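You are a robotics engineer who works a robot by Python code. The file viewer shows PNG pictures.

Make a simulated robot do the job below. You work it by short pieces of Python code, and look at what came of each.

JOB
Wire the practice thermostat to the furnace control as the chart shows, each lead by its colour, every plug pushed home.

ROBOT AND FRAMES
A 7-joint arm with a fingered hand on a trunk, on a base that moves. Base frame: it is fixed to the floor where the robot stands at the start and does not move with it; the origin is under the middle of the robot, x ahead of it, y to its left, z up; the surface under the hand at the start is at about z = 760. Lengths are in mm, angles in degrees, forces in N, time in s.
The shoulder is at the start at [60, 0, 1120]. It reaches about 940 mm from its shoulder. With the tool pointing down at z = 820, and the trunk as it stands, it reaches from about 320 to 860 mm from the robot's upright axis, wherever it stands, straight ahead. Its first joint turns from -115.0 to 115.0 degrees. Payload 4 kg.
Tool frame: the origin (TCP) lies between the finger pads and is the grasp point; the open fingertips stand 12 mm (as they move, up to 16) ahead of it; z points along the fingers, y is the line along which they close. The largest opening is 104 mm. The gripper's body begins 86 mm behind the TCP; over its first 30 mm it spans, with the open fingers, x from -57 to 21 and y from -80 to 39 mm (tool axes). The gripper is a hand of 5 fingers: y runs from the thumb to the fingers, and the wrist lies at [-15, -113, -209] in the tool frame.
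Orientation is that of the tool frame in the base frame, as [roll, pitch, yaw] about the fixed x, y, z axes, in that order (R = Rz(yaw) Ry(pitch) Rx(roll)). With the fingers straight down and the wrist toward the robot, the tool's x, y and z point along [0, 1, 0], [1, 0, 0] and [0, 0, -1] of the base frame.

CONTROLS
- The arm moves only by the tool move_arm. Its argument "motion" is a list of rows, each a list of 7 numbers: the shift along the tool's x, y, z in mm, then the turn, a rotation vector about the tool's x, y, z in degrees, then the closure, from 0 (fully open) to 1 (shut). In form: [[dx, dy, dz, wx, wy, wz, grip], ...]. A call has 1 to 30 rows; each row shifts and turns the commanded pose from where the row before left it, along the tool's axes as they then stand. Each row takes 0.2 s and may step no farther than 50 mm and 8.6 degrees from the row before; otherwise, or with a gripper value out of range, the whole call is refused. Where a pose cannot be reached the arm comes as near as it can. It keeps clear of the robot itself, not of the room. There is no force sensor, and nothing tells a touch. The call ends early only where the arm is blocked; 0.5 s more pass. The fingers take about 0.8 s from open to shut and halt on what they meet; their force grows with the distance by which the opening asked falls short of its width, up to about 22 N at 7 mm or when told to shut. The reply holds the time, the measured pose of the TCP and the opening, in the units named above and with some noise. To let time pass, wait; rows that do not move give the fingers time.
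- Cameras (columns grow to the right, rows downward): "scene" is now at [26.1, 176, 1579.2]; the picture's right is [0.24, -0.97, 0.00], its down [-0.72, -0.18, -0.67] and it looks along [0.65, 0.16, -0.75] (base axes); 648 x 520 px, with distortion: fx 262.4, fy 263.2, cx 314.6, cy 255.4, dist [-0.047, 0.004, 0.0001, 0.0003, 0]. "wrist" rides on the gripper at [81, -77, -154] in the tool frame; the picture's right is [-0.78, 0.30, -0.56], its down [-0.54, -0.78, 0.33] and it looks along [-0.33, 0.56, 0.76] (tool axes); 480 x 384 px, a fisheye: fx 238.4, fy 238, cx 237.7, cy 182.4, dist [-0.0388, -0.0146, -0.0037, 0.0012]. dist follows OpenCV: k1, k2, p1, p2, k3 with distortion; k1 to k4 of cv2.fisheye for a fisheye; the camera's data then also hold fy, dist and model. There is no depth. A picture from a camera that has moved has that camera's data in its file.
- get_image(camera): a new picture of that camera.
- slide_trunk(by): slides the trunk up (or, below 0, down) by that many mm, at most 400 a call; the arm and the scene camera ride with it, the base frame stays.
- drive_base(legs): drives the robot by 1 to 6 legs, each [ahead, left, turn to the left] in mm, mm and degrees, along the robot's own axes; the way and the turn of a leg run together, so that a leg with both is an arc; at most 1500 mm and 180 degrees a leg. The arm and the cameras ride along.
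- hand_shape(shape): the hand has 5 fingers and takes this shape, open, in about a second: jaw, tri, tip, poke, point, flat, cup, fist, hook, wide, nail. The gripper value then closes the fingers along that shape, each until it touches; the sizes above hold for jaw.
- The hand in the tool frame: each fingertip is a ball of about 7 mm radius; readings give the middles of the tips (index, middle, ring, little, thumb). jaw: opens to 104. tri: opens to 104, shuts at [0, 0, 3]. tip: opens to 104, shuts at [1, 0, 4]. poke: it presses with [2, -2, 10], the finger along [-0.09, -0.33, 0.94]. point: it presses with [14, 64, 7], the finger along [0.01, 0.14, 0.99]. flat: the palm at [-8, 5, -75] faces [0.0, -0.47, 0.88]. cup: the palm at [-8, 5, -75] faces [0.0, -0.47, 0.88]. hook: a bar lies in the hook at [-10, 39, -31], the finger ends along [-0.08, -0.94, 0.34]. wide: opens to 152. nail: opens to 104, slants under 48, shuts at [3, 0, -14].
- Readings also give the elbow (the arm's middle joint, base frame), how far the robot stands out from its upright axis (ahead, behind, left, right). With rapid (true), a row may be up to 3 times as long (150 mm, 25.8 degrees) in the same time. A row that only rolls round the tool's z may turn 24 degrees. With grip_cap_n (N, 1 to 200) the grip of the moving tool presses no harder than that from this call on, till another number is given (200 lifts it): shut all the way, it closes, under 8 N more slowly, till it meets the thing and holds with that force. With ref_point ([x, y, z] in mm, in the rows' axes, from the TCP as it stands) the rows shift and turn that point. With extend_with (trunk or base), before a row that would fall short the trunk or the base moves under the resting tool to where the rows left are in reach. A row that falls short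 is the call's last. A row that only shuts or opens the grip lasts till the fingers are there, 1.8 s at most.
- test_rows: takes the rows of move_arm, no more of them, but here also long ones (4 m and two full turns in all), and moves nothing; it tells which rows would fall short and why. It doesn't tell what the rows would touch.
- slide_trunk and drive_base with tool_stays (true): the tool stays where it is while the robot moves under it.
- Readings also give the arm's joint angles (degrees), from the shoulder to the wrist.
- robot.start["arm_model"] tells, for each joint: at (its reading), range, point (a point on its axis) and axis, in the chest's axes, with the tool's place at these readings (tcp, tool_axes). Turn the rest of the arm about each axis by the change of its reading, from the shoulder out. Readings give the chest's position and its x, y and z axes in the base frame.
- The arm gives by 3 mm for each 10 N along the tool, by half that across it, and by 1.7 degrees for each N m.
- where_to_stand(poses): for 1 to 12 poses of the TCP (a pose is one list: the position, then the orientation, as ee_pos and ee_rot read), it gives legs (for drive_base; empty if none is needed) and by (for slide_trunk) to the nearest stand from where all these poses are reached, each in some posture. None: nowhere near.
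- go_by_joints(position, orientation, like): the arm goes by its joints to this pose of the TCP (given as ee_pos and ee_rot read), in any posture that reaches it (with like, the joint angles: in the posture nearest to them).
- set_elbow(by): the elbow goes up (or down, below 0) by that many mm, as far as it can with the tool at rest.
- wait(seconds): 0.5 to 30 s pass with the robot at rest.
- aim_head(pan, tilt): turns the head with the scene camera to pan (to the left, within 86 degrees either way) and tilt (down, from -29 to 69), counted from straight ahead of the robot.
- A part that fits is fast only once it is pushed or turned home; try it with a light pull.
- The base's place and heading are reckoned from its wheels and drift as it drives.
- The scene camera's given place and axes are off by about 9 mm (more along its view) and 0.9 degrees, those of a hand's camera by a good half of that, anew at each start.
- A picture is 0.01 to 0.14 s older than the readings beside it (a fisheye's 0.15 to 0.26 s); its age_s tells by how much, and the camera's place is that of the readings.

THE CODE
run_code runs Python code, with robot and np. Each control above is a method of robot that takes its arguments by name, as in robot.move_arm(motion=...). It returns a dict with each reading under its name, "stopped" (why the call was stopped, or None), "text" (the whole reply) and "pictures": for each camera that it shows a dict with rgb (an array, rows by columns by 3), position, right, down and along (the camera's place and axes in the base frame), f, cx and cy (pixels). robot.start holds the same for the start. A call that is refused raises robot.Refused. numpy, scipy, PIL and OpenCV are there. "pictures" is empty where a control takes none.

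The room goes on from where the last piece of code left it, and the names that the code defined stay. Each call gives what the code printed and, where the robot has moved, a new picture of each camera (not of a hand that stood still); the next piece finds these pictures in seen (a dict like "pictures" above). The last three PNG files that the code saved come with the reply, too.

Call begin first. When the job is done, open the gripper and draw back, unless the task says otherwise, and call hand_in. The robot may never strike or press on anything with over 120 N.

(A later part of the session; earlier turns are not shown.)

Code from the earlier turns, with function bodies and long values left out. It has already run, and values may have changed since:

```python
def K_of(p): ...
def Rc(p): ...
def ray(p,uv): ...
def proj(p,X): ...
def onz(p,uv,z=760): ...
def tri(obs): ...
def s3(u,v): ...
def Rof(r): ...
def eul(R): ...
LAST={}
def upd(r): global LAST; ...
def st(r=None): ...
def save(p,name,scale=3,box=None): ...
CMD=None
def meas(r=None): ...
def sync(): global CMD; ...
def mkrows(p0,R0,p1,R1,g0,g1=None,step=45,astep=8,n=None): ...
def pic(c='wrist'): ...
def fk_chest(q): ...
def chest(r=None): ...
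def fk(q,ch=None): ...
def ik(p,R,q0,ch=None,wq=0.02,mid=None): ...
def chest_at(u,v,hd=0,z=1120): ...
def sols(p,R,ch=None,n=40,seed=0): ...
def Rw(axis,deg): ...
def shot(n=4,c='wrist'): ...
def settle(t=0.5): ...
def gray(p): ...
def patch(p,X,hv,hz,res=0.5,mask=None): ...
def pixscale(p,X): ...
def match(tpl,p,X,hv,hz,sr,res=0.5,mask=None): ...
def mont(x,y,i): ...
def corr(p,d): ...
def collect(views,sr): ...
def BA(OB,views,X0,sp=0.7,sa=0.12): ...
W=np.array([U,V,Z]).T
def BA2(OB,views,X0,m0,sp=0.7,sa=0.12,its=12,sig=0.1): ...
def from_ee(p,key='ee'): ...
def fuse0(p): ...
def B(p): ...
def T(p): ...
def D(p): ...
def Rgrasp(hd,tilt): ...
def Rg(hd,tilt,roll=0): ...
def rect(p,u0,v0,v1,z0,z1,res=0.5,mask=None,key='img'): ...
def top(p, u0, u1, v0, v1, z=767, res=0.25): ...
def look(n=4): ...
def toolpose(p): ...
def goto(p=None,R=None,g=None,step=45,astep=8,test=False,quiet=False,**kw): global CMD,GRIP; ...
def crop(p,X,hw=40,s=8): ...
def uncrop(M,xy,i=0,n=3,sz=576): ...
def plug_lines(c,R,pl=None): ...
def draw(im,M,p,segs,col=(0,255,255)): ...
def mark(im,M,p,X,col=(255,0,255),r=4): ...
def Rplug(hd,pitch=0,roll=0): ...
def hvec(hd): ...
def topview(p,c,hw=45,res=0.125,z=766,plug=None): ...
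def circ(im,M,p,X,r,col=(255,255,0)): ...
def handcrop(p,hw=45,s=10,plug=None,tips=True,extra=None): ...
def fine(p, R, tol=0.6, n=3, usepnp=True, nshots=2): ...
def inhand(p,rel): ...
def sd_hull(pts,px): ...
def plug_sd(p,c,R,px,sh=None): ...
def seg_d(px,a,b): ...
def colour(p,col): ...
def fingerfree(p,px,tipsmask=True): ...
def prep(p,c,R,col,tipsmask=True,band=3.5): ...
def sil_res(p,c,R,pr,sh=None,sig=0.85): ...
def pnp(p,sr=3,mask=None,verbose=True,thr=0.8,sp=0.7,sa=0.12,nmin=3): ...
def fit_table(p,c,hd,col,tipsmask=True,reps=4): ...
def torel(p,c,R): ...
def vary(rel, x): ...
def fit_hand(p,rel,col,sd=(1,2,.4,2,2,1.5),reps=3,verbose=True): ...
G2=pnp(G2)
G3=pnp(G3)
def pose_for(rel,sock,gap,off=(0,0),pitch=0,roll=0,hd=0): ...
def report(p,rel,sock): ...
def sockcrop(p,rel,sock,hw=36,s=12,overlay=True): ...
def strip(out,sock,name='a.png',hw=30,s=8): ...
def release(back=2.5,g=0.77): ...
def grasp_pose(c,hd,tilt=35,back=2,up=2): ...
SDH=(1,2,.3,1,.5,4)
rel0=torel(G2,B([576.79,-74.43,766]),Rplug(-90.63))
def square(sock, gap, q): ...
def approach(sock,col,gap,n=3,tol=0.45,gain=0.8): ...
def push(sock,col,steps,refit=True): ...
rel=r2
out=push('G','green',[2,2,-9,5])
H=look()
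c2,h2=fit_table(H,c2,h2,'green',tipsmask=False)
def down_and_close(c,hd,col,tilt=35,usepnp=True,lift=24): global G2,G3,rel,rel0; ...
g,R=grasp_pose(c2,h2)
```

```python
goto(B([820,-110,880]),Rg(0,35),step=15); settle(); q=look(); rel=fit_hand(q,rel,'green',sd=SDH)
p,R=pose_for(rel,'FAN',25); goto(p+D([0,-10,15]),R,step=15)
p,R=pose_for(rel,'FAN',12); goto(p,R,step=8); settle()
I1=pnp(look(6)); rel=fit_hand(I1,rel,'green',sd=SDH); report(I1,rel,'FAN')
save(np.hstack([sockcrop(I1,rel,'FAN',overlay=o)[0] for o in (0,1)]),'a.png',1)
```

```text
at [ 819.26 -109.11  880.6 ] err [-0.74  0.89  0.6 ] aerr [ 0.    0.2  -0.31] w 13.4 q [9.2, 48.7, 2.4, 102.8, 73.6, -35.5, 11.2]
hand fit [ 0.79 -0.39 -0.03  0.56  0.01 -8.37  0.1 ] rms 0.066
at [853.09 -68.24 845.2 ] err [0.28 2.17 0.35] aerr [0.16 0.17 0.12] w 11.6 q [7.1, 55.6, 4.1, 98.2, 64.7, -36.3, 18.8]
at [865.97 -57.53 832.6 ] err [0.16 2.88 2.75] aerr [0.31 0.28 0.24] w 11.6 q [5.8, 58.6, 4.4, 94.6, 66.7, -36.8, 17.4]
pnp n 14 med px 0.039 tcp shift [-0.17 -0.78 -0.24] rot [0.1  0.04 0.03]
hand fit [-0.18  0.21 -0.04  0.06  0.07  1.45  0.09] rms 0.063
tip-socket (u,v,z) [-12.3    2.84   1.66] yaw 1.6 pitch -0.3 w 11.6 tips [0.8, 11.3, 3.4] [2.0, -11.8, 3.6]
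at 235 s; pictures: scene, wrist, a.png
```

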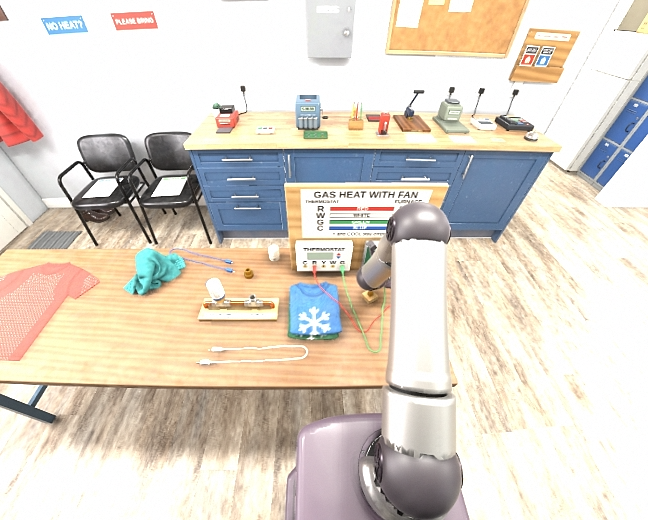

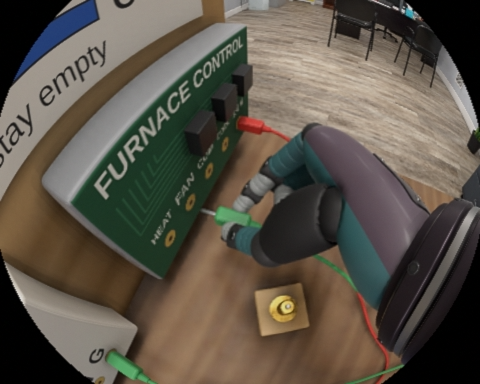

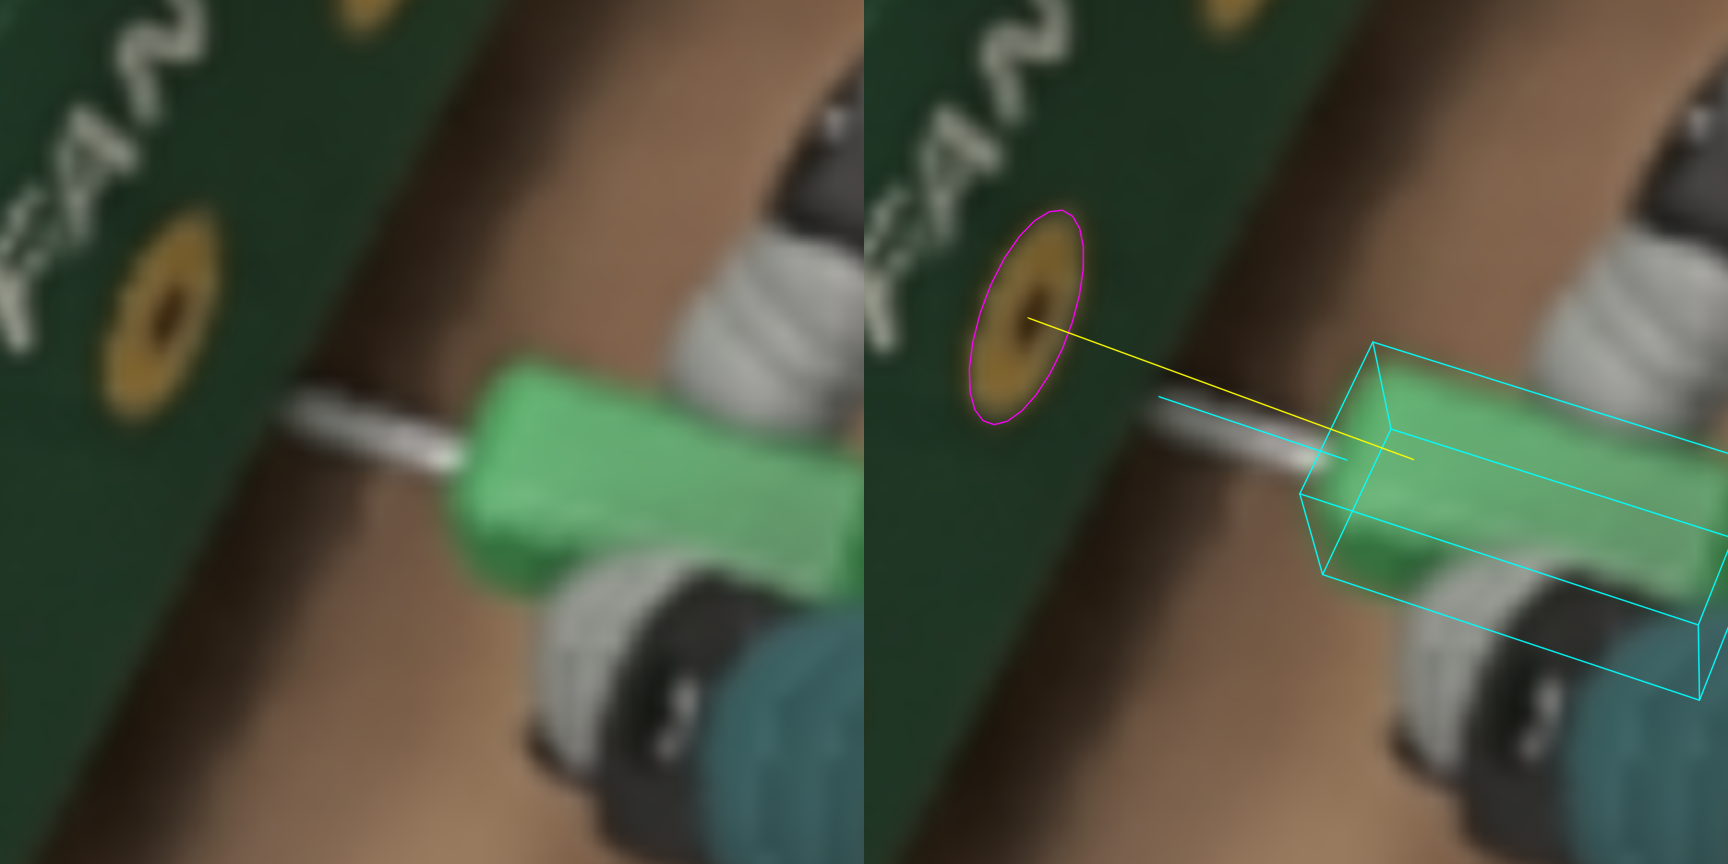

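```python
SDH=(1,2,.2,.5,.15,6)
rel=fit_hand(I1,rel0,'green',sd=SDH,reps=4); report(I1,rel,'FAN')
square('FAN',10,I1)
BIAS=np.array([0,0.5,0])
q,r2=approach('FAN','green',3); rel=r2
out=[(q,r2)]+push('FAN','green',[3,3,3]); strip(out,'FAN')
```

```text
hand fit [ 0.35  0.55 -0.01 -0.    0.01 -1.78  0.05] rms 0.067
tip-socket (u,v,z) [-12.42   3.45   3.09] yaw 2.7 pitch 2.3 w 11.6 tips [0.8, 11.3, 3.4] [2.0, -11.8, 3.6]
n 12 tip-socket (u,v,z) [-10.34   0.34  -0.12] yaw 0.4 pitch 0.0 w 11.6 tips [0.8, 11.3, 3.4] [2.0, -11.8, 3.6]
n 12 tip-socket (u,v,z) [-3.17 -1.02 -0.65] yaw 0.3 pitch -0.0 w 11.6 tips [0.8, 11.3, 3.4] [2.0, -11.8, 3.6]
n 12 tip-socket (u,v,z) [-2.2  -0.53  0.61] yaw 0.3 pitch 0.0 w 11.6 tips [0.8, 11.3, 3.4] [2.0, -11.8, 3.6]
n 12 tip-socket (u,v,z) [-3.38 -1.23 -0.24] yaw 0.3 pitch -0.0 w 11.6 tips [0.8, 11.3, 3.4] [2.0, -11.8, 3.6]
lag [ 1.3 -1.3 -1.8] slip [ 0.1  0.  -0. ] tip-socket (u,v,z) [-1.33 -0.64  0.15] yaw 0.2 pitch 0.1 w 11.7 tips [0.8, 11.3, 3.4] [2.0, -11.8, 3.6]
lag [ 1.5 -1.6 -2. ] slip [ 0.2 -0.1  0. ] tip-socket (u,v,z) [ 1.63 -0.81  0.46] yaw -0.6 pitch 0.5 w 11.7 tips [0.8, 11.3, 3.4] [2.0, -11.8, 3.6]
lag [ 1.8 -0.8 -2.3] slip [-0.6 -0.5 -0.1] tip-socket (u,v,z) [ 3.51 -1.1   0.47] yaw 1.4 pitch -0.0 w 13.3 tips [0.8, 11.3, 3.4] [1.7, -11.9, 1.8]
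at 243 s; pictures: scene, wrist, a.png
```

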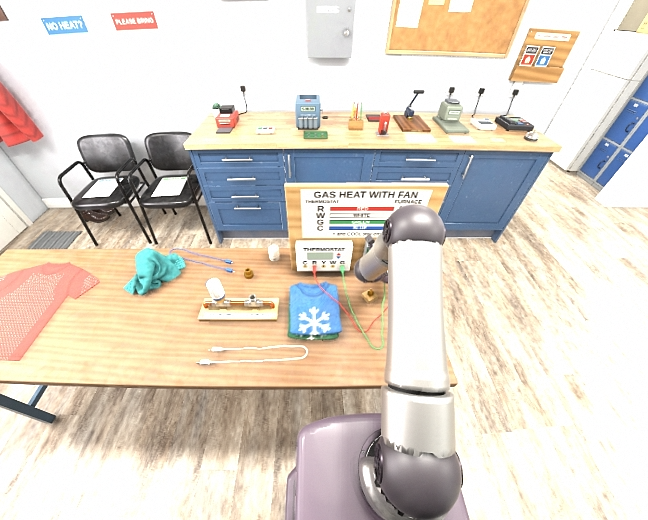

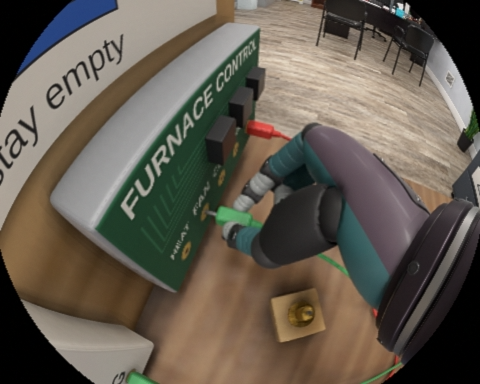

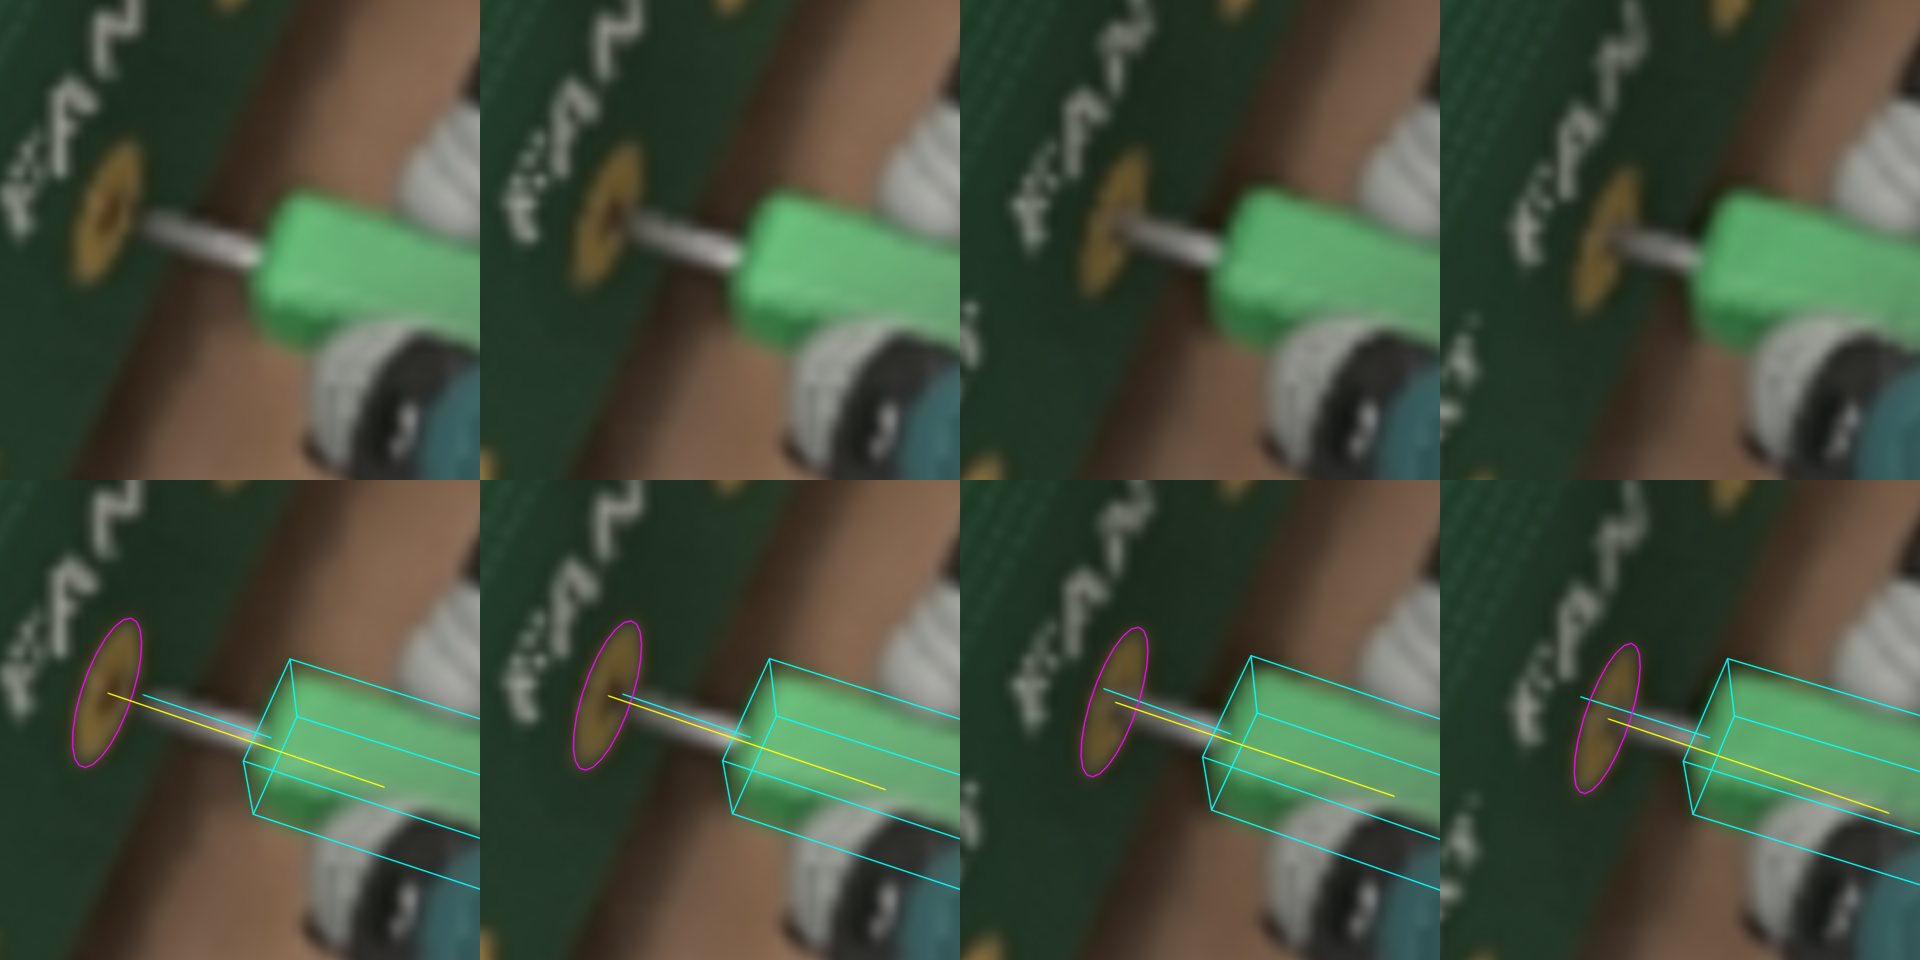

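```python
out=push('FAN','green',[[3,.4,0],3,3,3]); strip(out,'FAN')
```

```text
lag [ 1.7 -2.  -1.2] slip [-0.1 -0.4  0. ] tip-socket (u,v,z) [ 7.06 -1.57 -0.35] yaw -3.2 pitch 0.3 w 11.0 tips [1.6, 11.1, 3.5] [2.5, -11.7, 2.6]
lag [ 3.2 -1.5 -0.7] slip [-0.6 -0.7  0.1] tip-socket (u,v,z) [ 8.14 -1.63 -0.62] yaw -1.7 pitch 0.7 w 12.0 tips [1.6, 9.7, 3.4] [1.6, -10.7, 1.7]
at [889.08 -61.43 828.4 ] err [-4.    0.61  0.14] aerr [ 0.18  0.18 -0.02] w 11.9 q [5.0, 61.2, 4.9, 86.9, 79.9, -37.7, 4.2]
lag [ 4.5 -1.3 -0.6] slip [-0.9 -0.8  0.2] tip-socket (u,v,z) [9.14 0.28 3.57] yaw 3.0 pitch 9.3 w 12.0 tips [1.6, 9.7, 3.4] [1.6, -10.7, 1.7]
at [889.61 -61.37 829.5 ] err [-6.46  0.67  1.24] aerr [ 0.18  0.28 -0.02] w 12.0 q [5.1, 61.4, 5.0, 86.4, 80.4, -37.7, 3.5]
lag [ 6.1 -1.  -0.8] slip [-1.6 -0.7  0.1] tip-socket (u,v,z) [9.71 0.6  3.84] yaw 4.1 pitch 9.7 w 12.0 tips [1.6, 9.7, 3.4] [0.5, -11.5, 1.8]
at 247 s; pictures: scene, wrist, a.png
```

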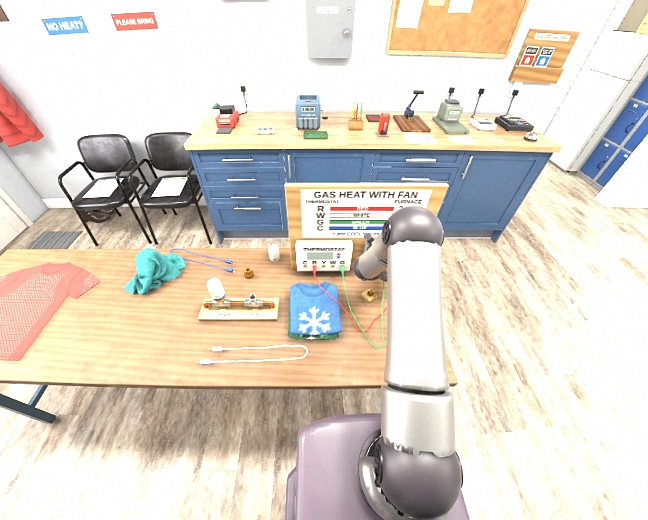

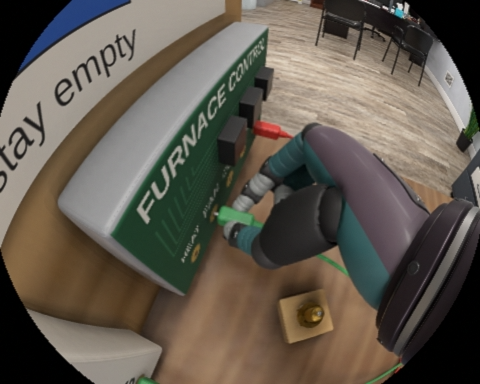

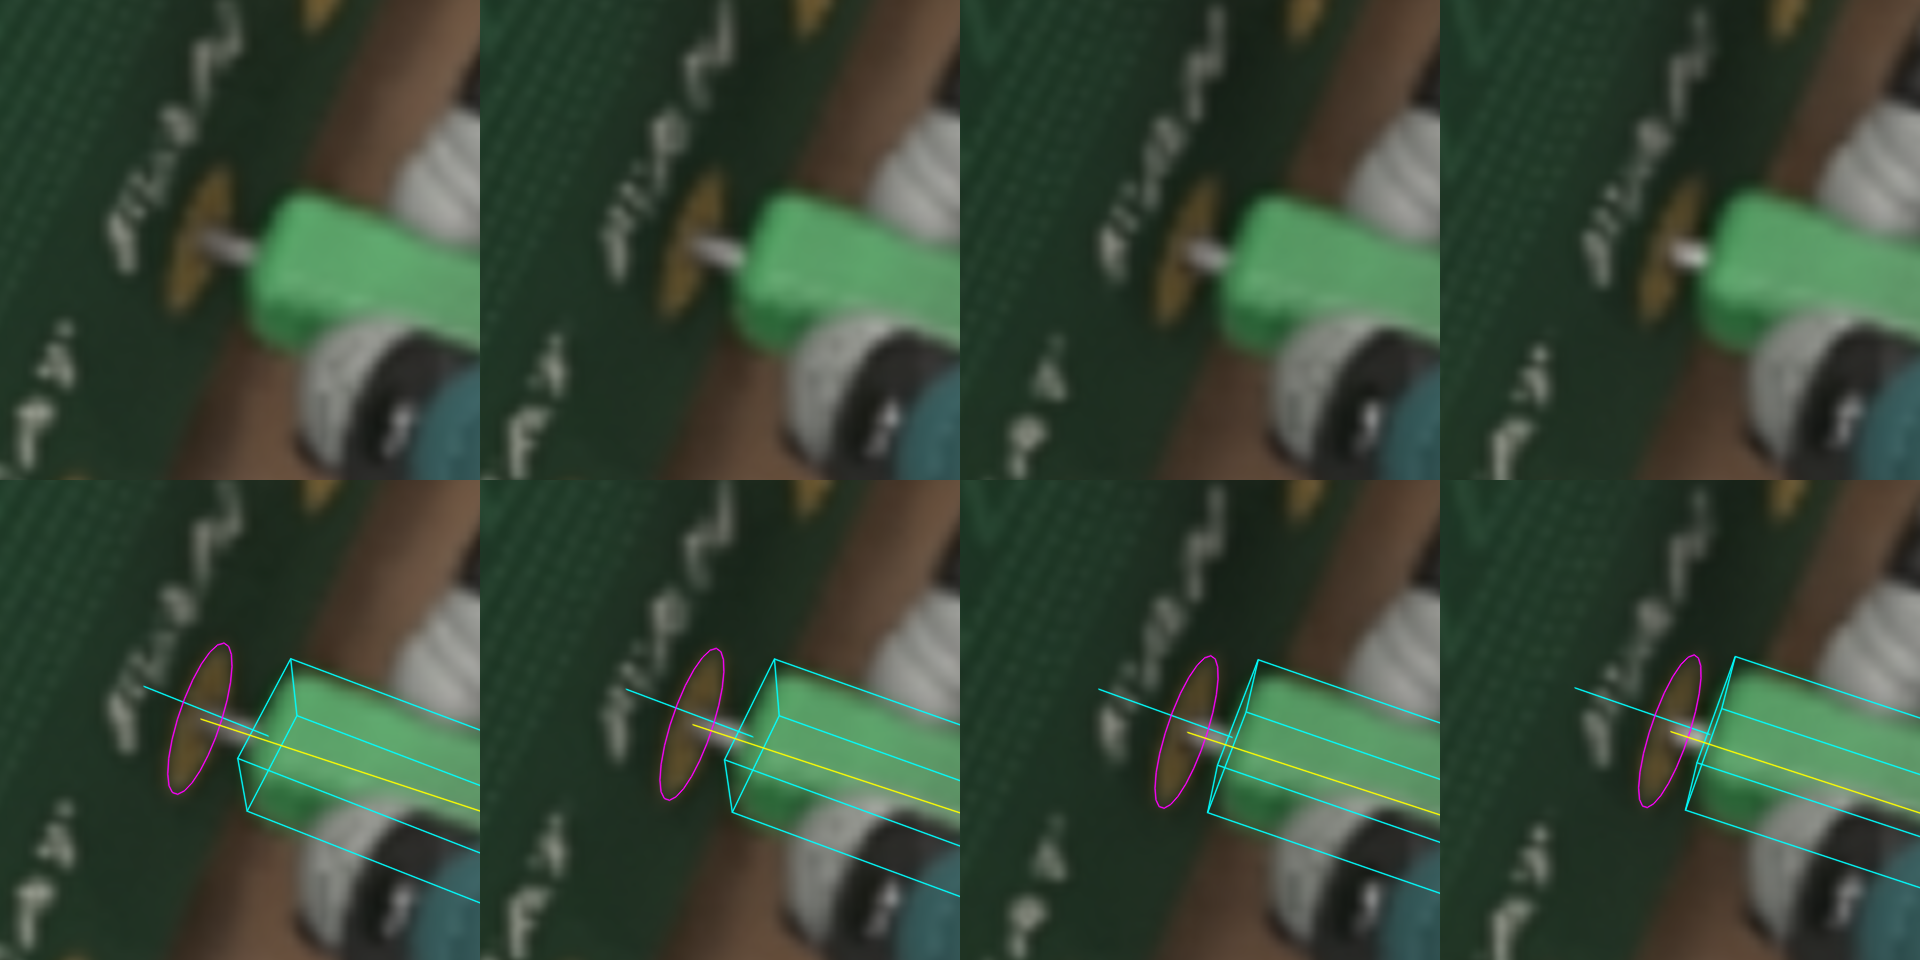

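```python
out=push('FAN','green',[2,2]); strip(out,'FAN')
```

```text
at [894.36 -60.73 829.1 ] err [-3.71  1.3   0.84] aerr [0.25 0.38 0.14] w 11.5 q [5.1, 61.6, 5.1, 85.7, 80.8, -37.6, 2.8]
lag [ 4.6 -1.1 -1.1] slip [-2.  -0.7 -0.4] tip-socket (u,v,z) [13.34 -1.95 -1.47] yaw -1.4 pitch -0.8 w 11.5 tips [1.6, 9.7, 3.4] [2.1, -10.9, 2.0]
at [894.68 -60.72 829.3 ] err [-5.4   1.32  1.04] aerr [0.25 0.38 0.14] w 11.5 q [5.2, 61.7, 5.1, 85.5, 81.0, -37.7, 2.5]
lag [ 6.2 -1.2 -1.2] slip [-2.2 -0.8 -0.7] tip-socket (u,v,z) [13.46 -2.25 -2.3 ] yaw -2.0 pitch -2.2 w 11.5 tips [1.6, 9.7, 3.4] [1.1, -11.1, 2.2]
at 249 s; pictures: scene, wrist, a.png
```

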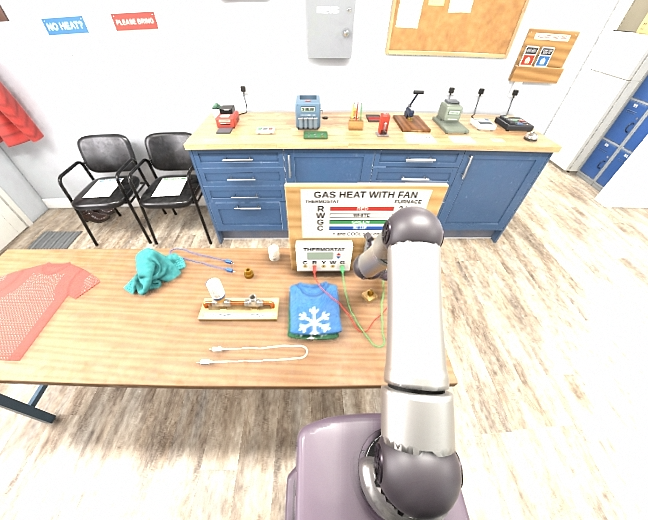

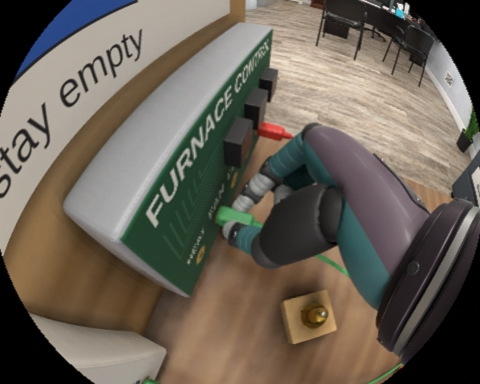

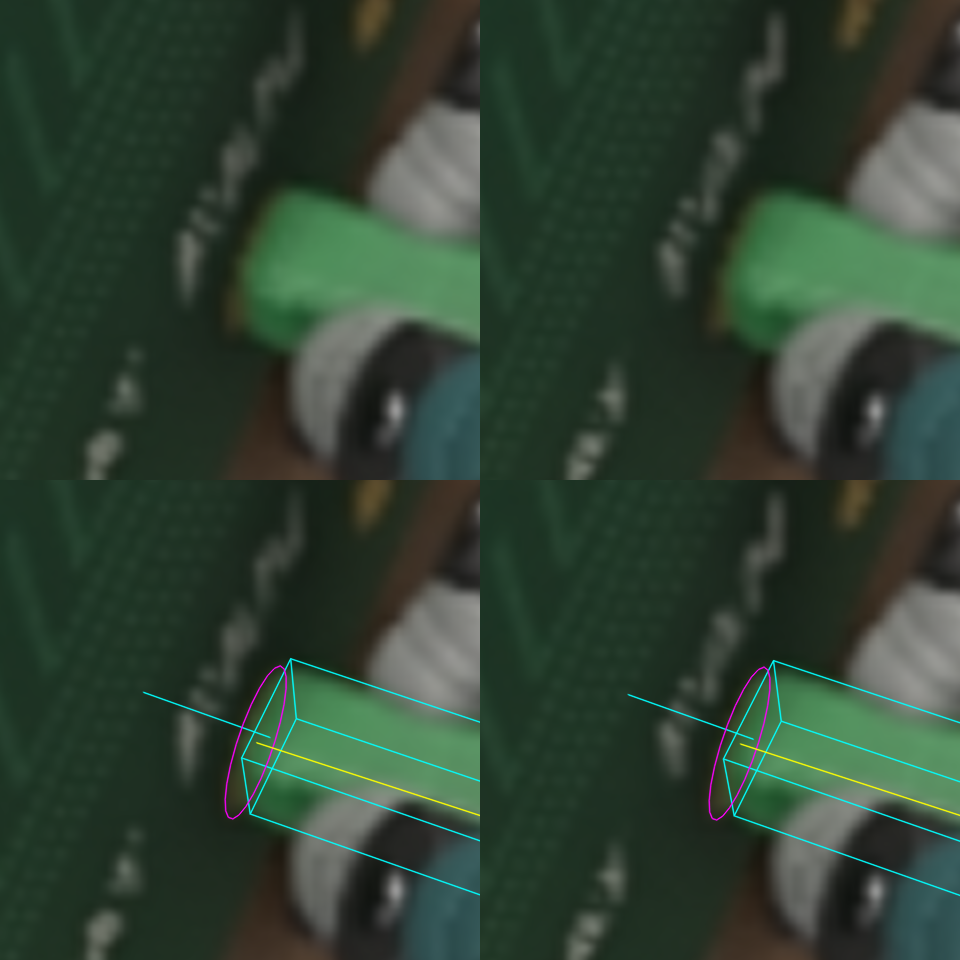

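```python
out=push('FAN','green',[-8.5,5.5]); strip(out,'FAN')
release(back=3.5)
goto(B([790,-30,930]),Rg(0,45),g=0.7); settle(); H=pnp(look()); save(H,'b.png',3)
```

```text
lag [ 0.3 -1.1 -1.1] slip [ 0.3 -0.1 -0.2] tip-socket (u,v,z) [13.36 -2.42 -1.09] yaw -3.6 pitch -0.5 w 12.6 tips [0.9, 10.7, 2.2] [4.0, -13.3, 1.9]
at [893.21 -61.14 829.8 ] err [-3.87  0.9   1.54] aerr [0.09 0.28 0.12] w 11.8 q [4.4, 61.4, 4.0, 85.9, 81.2, -37.0, 3.1]
lag [ 4.1 -1.1 -1. ] slip [-1.3 -0.3 -0.2] tip-socket (u,v,z) [13.49 -2.03 -1.26] yaw -2.5 pitch -0.7 w 11.4 tips [0.9, 10.7, 2.2] [1.5, -12.0, 1.7]
w 23.2
at [790.43 -28.8  932.5 ] err [0.43 1.2  2.5 ] aerr [ 0.28 -0.2   0.17] w 28.8 q [0.8, 39.9, 5.4, 115.3, 68.3, -45.3, 29.5]
pnp n 38 med px 0.029 tcp shift [-0.84  0.28  0.75] rot [ 0.04  0.04 -0.01]
at 259 s; pictures: scene, wrist, a.png, b.png
```

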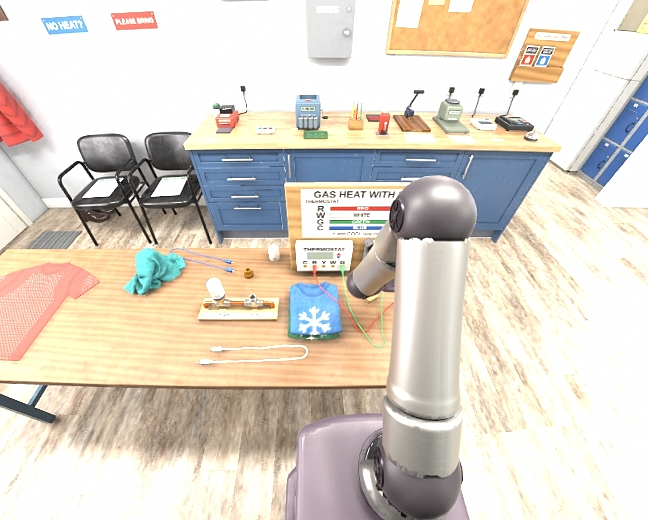

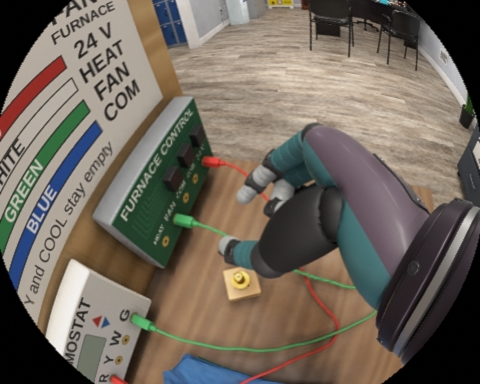

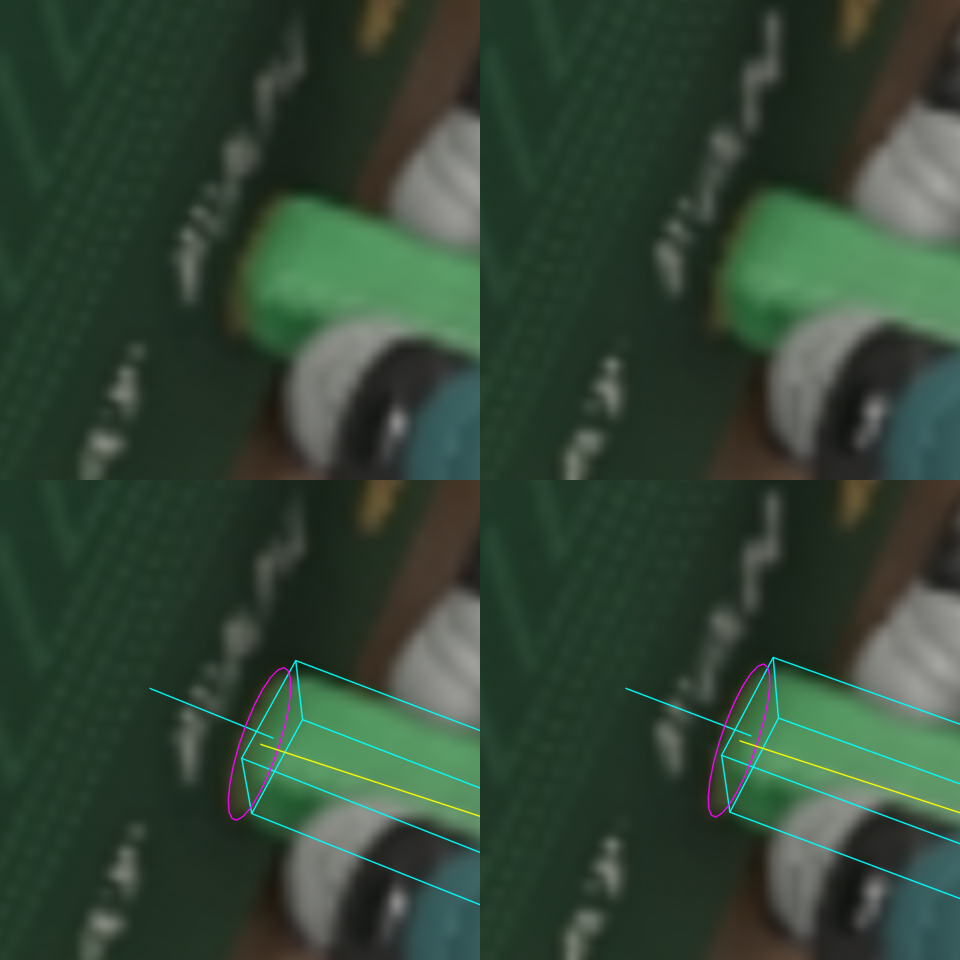

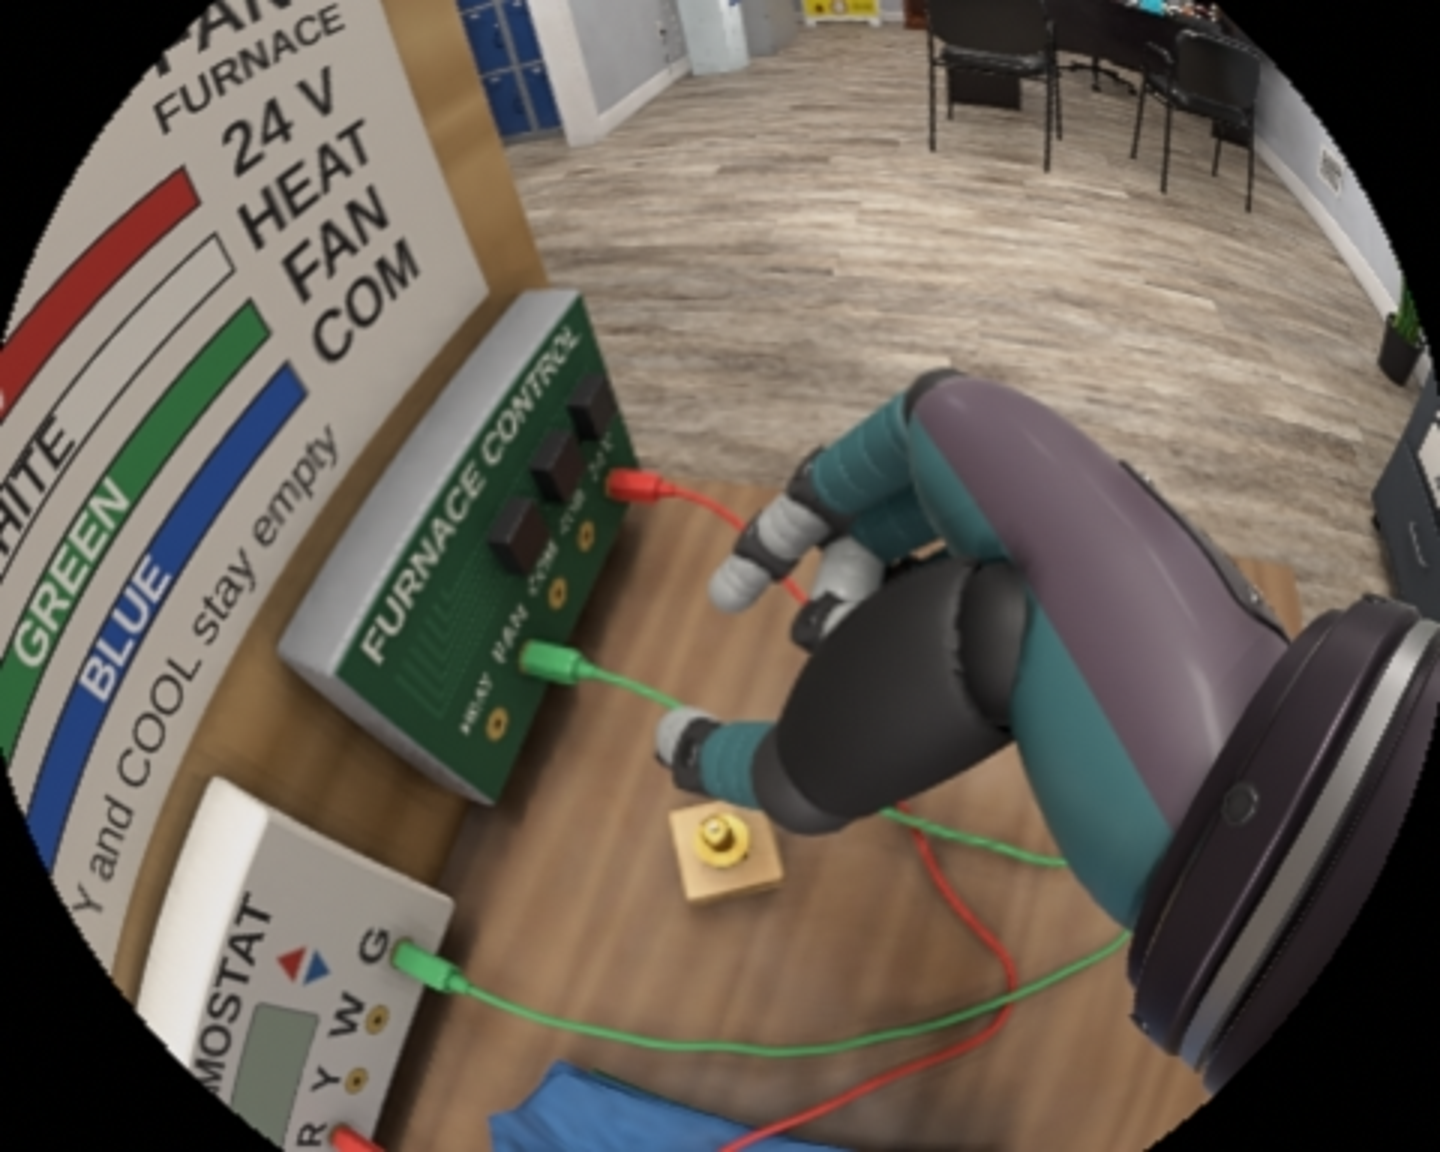

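```python
print('white est',T(onz(seen['scene'],[(217,349),(205,362),(307,352)],766)),'valve board',T(onz(seen['scene'],[(198,320),(278,320),(280,298),(204,298)],770)))
goto(B([680,150,1000]),Rg(30,35))
goto(B([580,400,960]),Rg(90,35)); settle(); Hw0=look(); save(Hw0,'a.png',3)
goto(B([560,470,870]),Rg(90,35)); settle(); H=look(); save(H,'b.png',3)
save(top(H,500,720,430,650,766,.25),'c.png',1)
```

```text
white est [[616.87 533.54 766.  ]
 [573.02 561.06 766.  ]
 [608.85 237.76 766.  ]] valve board [[721.98 627.94 770.  ]
 [724.28 342.44 770.  ]
 [818.86 343.99 770.  ]
 [817.26 634.25 770.  ]]
at [ 679.33  154.22 1001.9 ] err [-0.67  4.22  1.9 ] aerr [-0.16 -0.21 -0.08] w 28.8 q [-12.1, 15.1, 16.4, 132.6, 83.2, -39.7, 3.4]
at [580.24 403.15 962.8 ] err [0.24 3.15 2.8 ] aerr [-0.1  -0.    0.09] w 28.8 q [-17.9, 26.7, 30.4, 130.4, 32.1, -28.3, 15.5]
at [559.05 471.85 871.8 ] err [-0.95  1.85  1.8 ] aerr [ 0.   -0.08  0.13] w 28.8 q [-30.1, 48.9, 29.6, 121.1, 34.6, -45.2, 14.4]
at 264 s; pictures: scene, wrist, a.png, b.png, c.png
```

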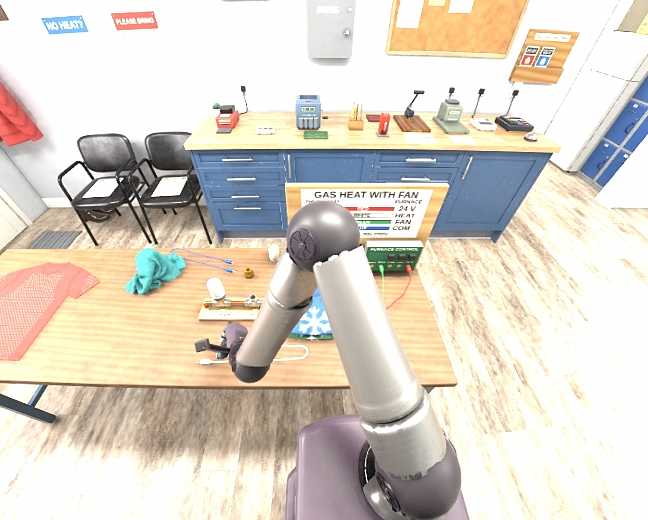

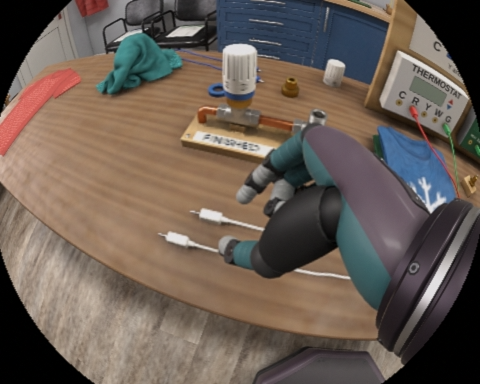

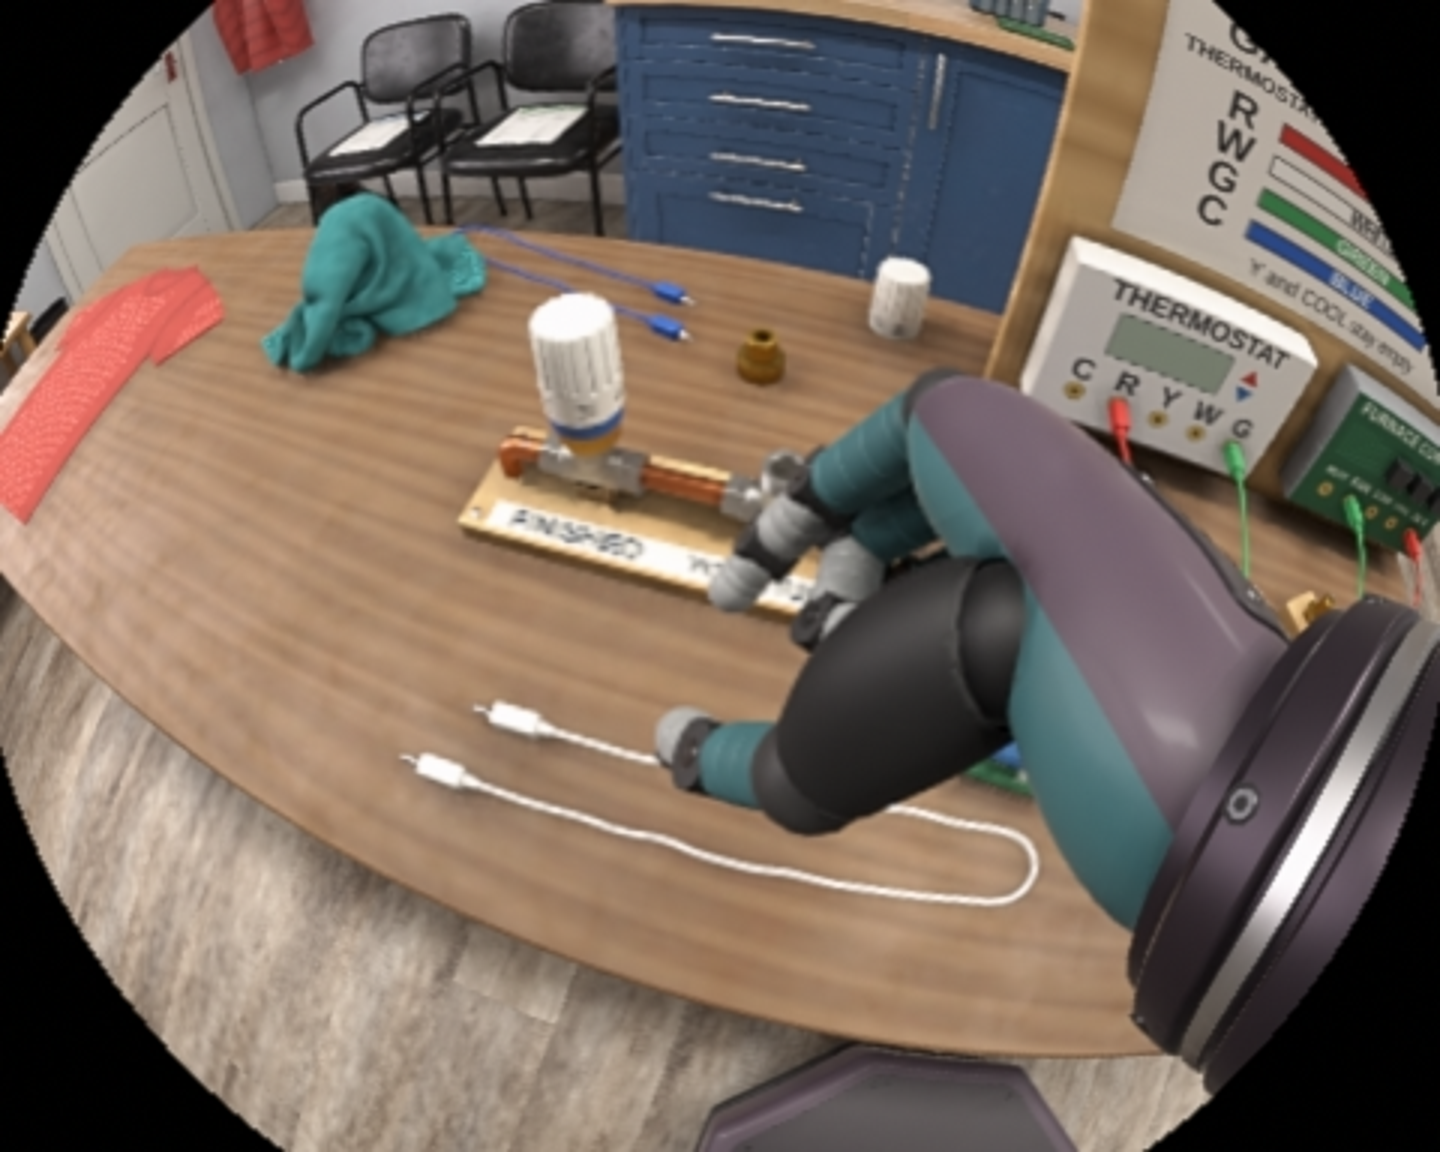

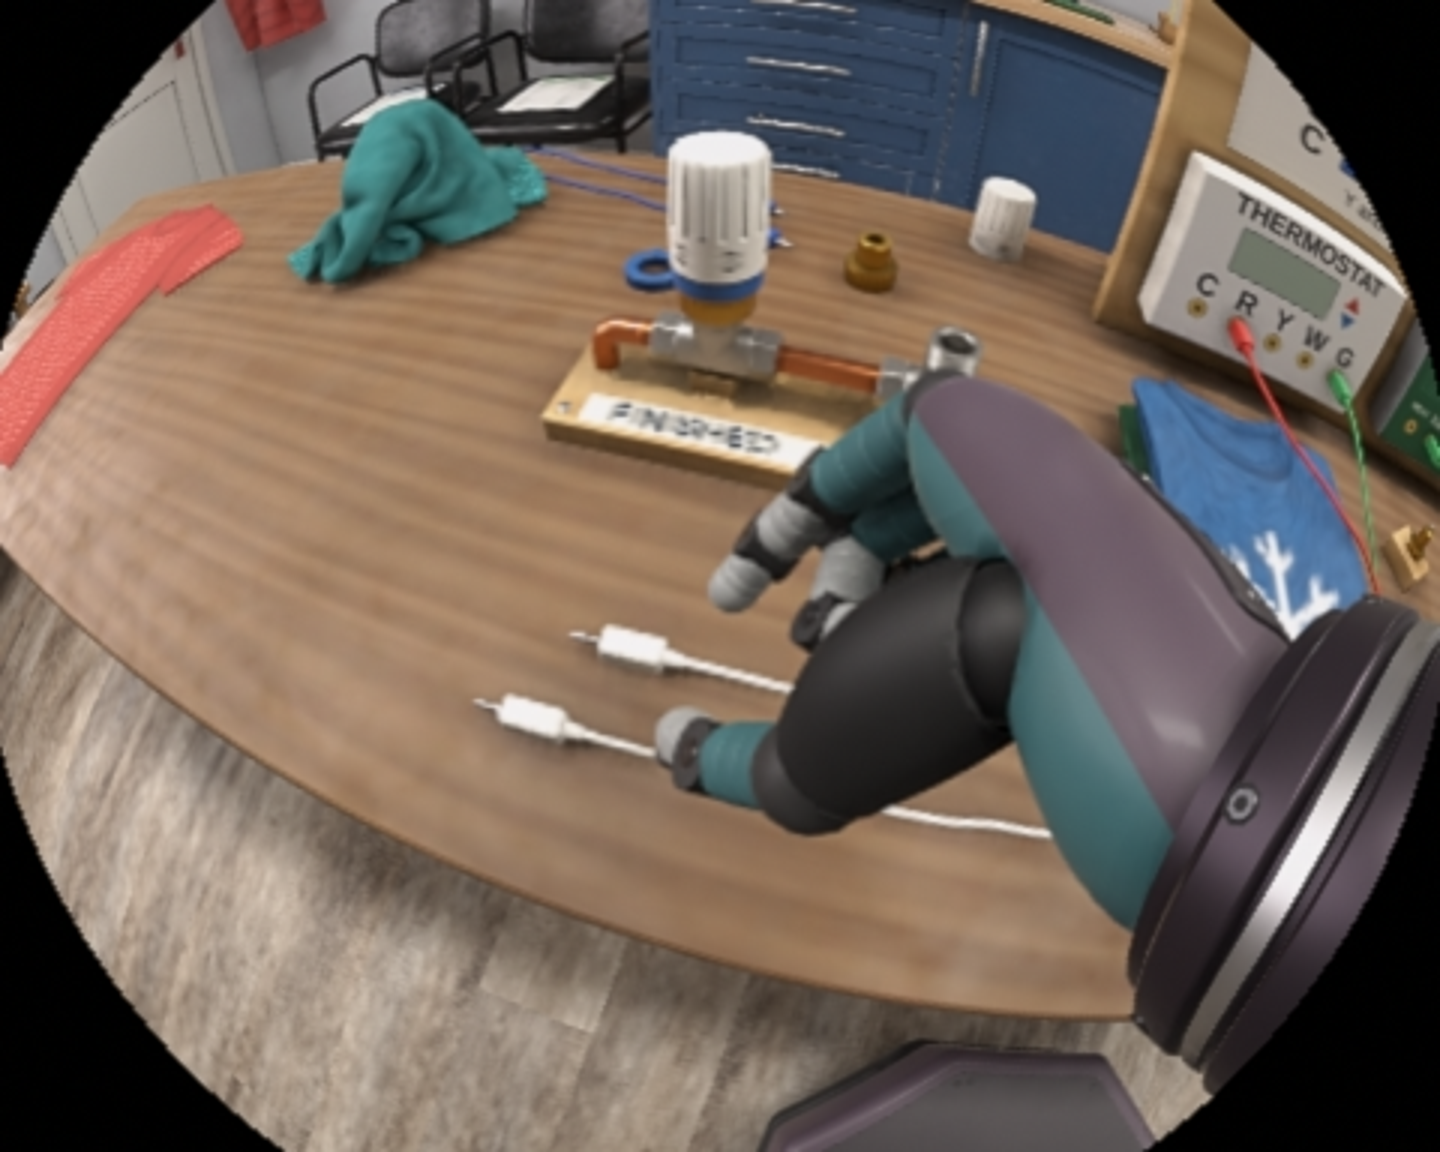

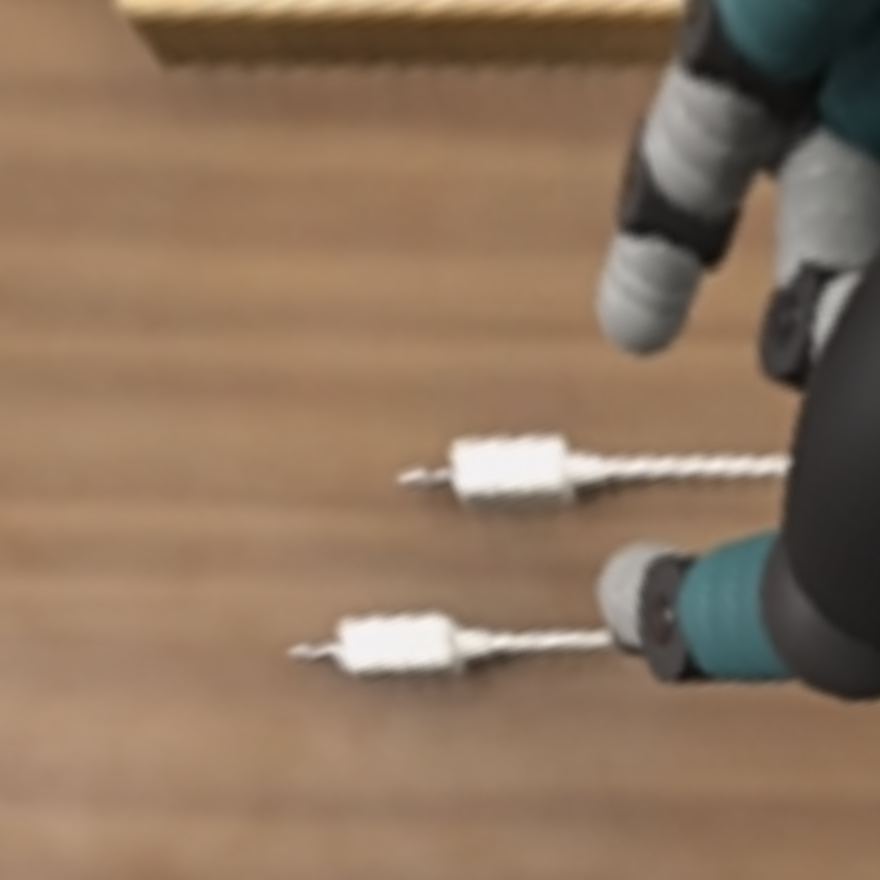

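```python
def colour(p,col):
    r,g,b=[p['img'][...,i] for i in range(3)]; s=r+g+b+40
    if col=='red': return (r-g)/s
    if col=='green': return (g-r)/s
    if col=='blue': return (b-r)/s
    if col=='white': return (b-r)/s+0.1*np.minimum(b,200)/200
w1,hw1=fit_table(H,[602,521],92,'white',tipsmask=False); w2,hw2=fit_table(H,[558,550],92,'white',tipsmask=False)
save(np.hstack([topview(H,c,30,.1,plug=(c,h))[0] for c,h in ((w1,hw1),(w2,hw2))]),'b.png',1)
g,R=grasp_pose(w1,hw1); goto(g,R,test=True)
goto(g+[0,0,35],R,g=0.72)
down_and_close(w1,hw1,'white',usepnp=False)
```

```text
table fit [602.95 521.26  90.68  -0.14] rms 0.088
table fit [559.22 549.67  91.58  -0.34] rms 0.085
every row is in reach
fingertips at the last pose, as now bent (base frame): [[459.0, 671.0, 770.0], [445.0, 629.0, 807.0], [447.0, 610.0, 805.0], [450.0, 598.0, 804.0], [416.0, 658.0, 771.0]]
at [600.54 520.02 807.6 ] err [-2.76  2.77  1.73] aerr [-0.2   0.33  0.14] w 27.8 q [-32.8, 62.4, 26.3, 105.4, 31.1, -42.4, 12.1]
table fit [600.99 522.24  92.72   0.33] rms 0.072
corr [-0.33 -0.51 -2.89]
at [601.99 518.88 772.8 ] err [-0.99  2.14  4.73] aerr [ 0.2  -0.08 -0.07] w 27.9 q [-32.4, 68.4, 25.6, 102.5, 25.4, -44.3, 14.2]
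down [-0.4   0.33  1.34]
at [602.   518.57 772.4 ] err [-0.97  1.82  4.33] aerr [ 0.2  -0.08 -0.07] w 14.4 q [-32.3, 68.4, 25.6, 102.6, 25.4, -44.5, 14.2]
at [601.49 518.61 772.3 ] err [-1.48  1.86  4.23] aerr [ 0.2  -0.08 -0.07] w 13.4 q [-32.4, 68.4, 25.7, 102.6, 25.4, -44.5, 14.2]
at [602.12 519.37 771.6 ] err [-0.85  2.62  3.53] aerr [ 0.2  -0.08 -0.07] w 11.3 q [-32.3, 68.4, 25.6, 102.6, 25.4, -44.5, 14.2]
[0.7, 11.0, 3.8] [0.9, -12.0, 1.5] 11.3
table fit [602.94 521.61  94.2    0.5 ] rms 0.116
[-0.67  1.05  5.84] [ 0.82 -0.04  0.58]
hand fit [ 0.2   0.05 -0.01  0.04  0.01 -0.95  0.36] rms 0.088
[-0.52  1.    5.96] [ 0.82 -0.03  0.58] [0.7, 11.0, 3.8] [0.9, -12.0, 1.5] 11.3
at 275 s; pictures: scene, wrist, b.png, a.png
```

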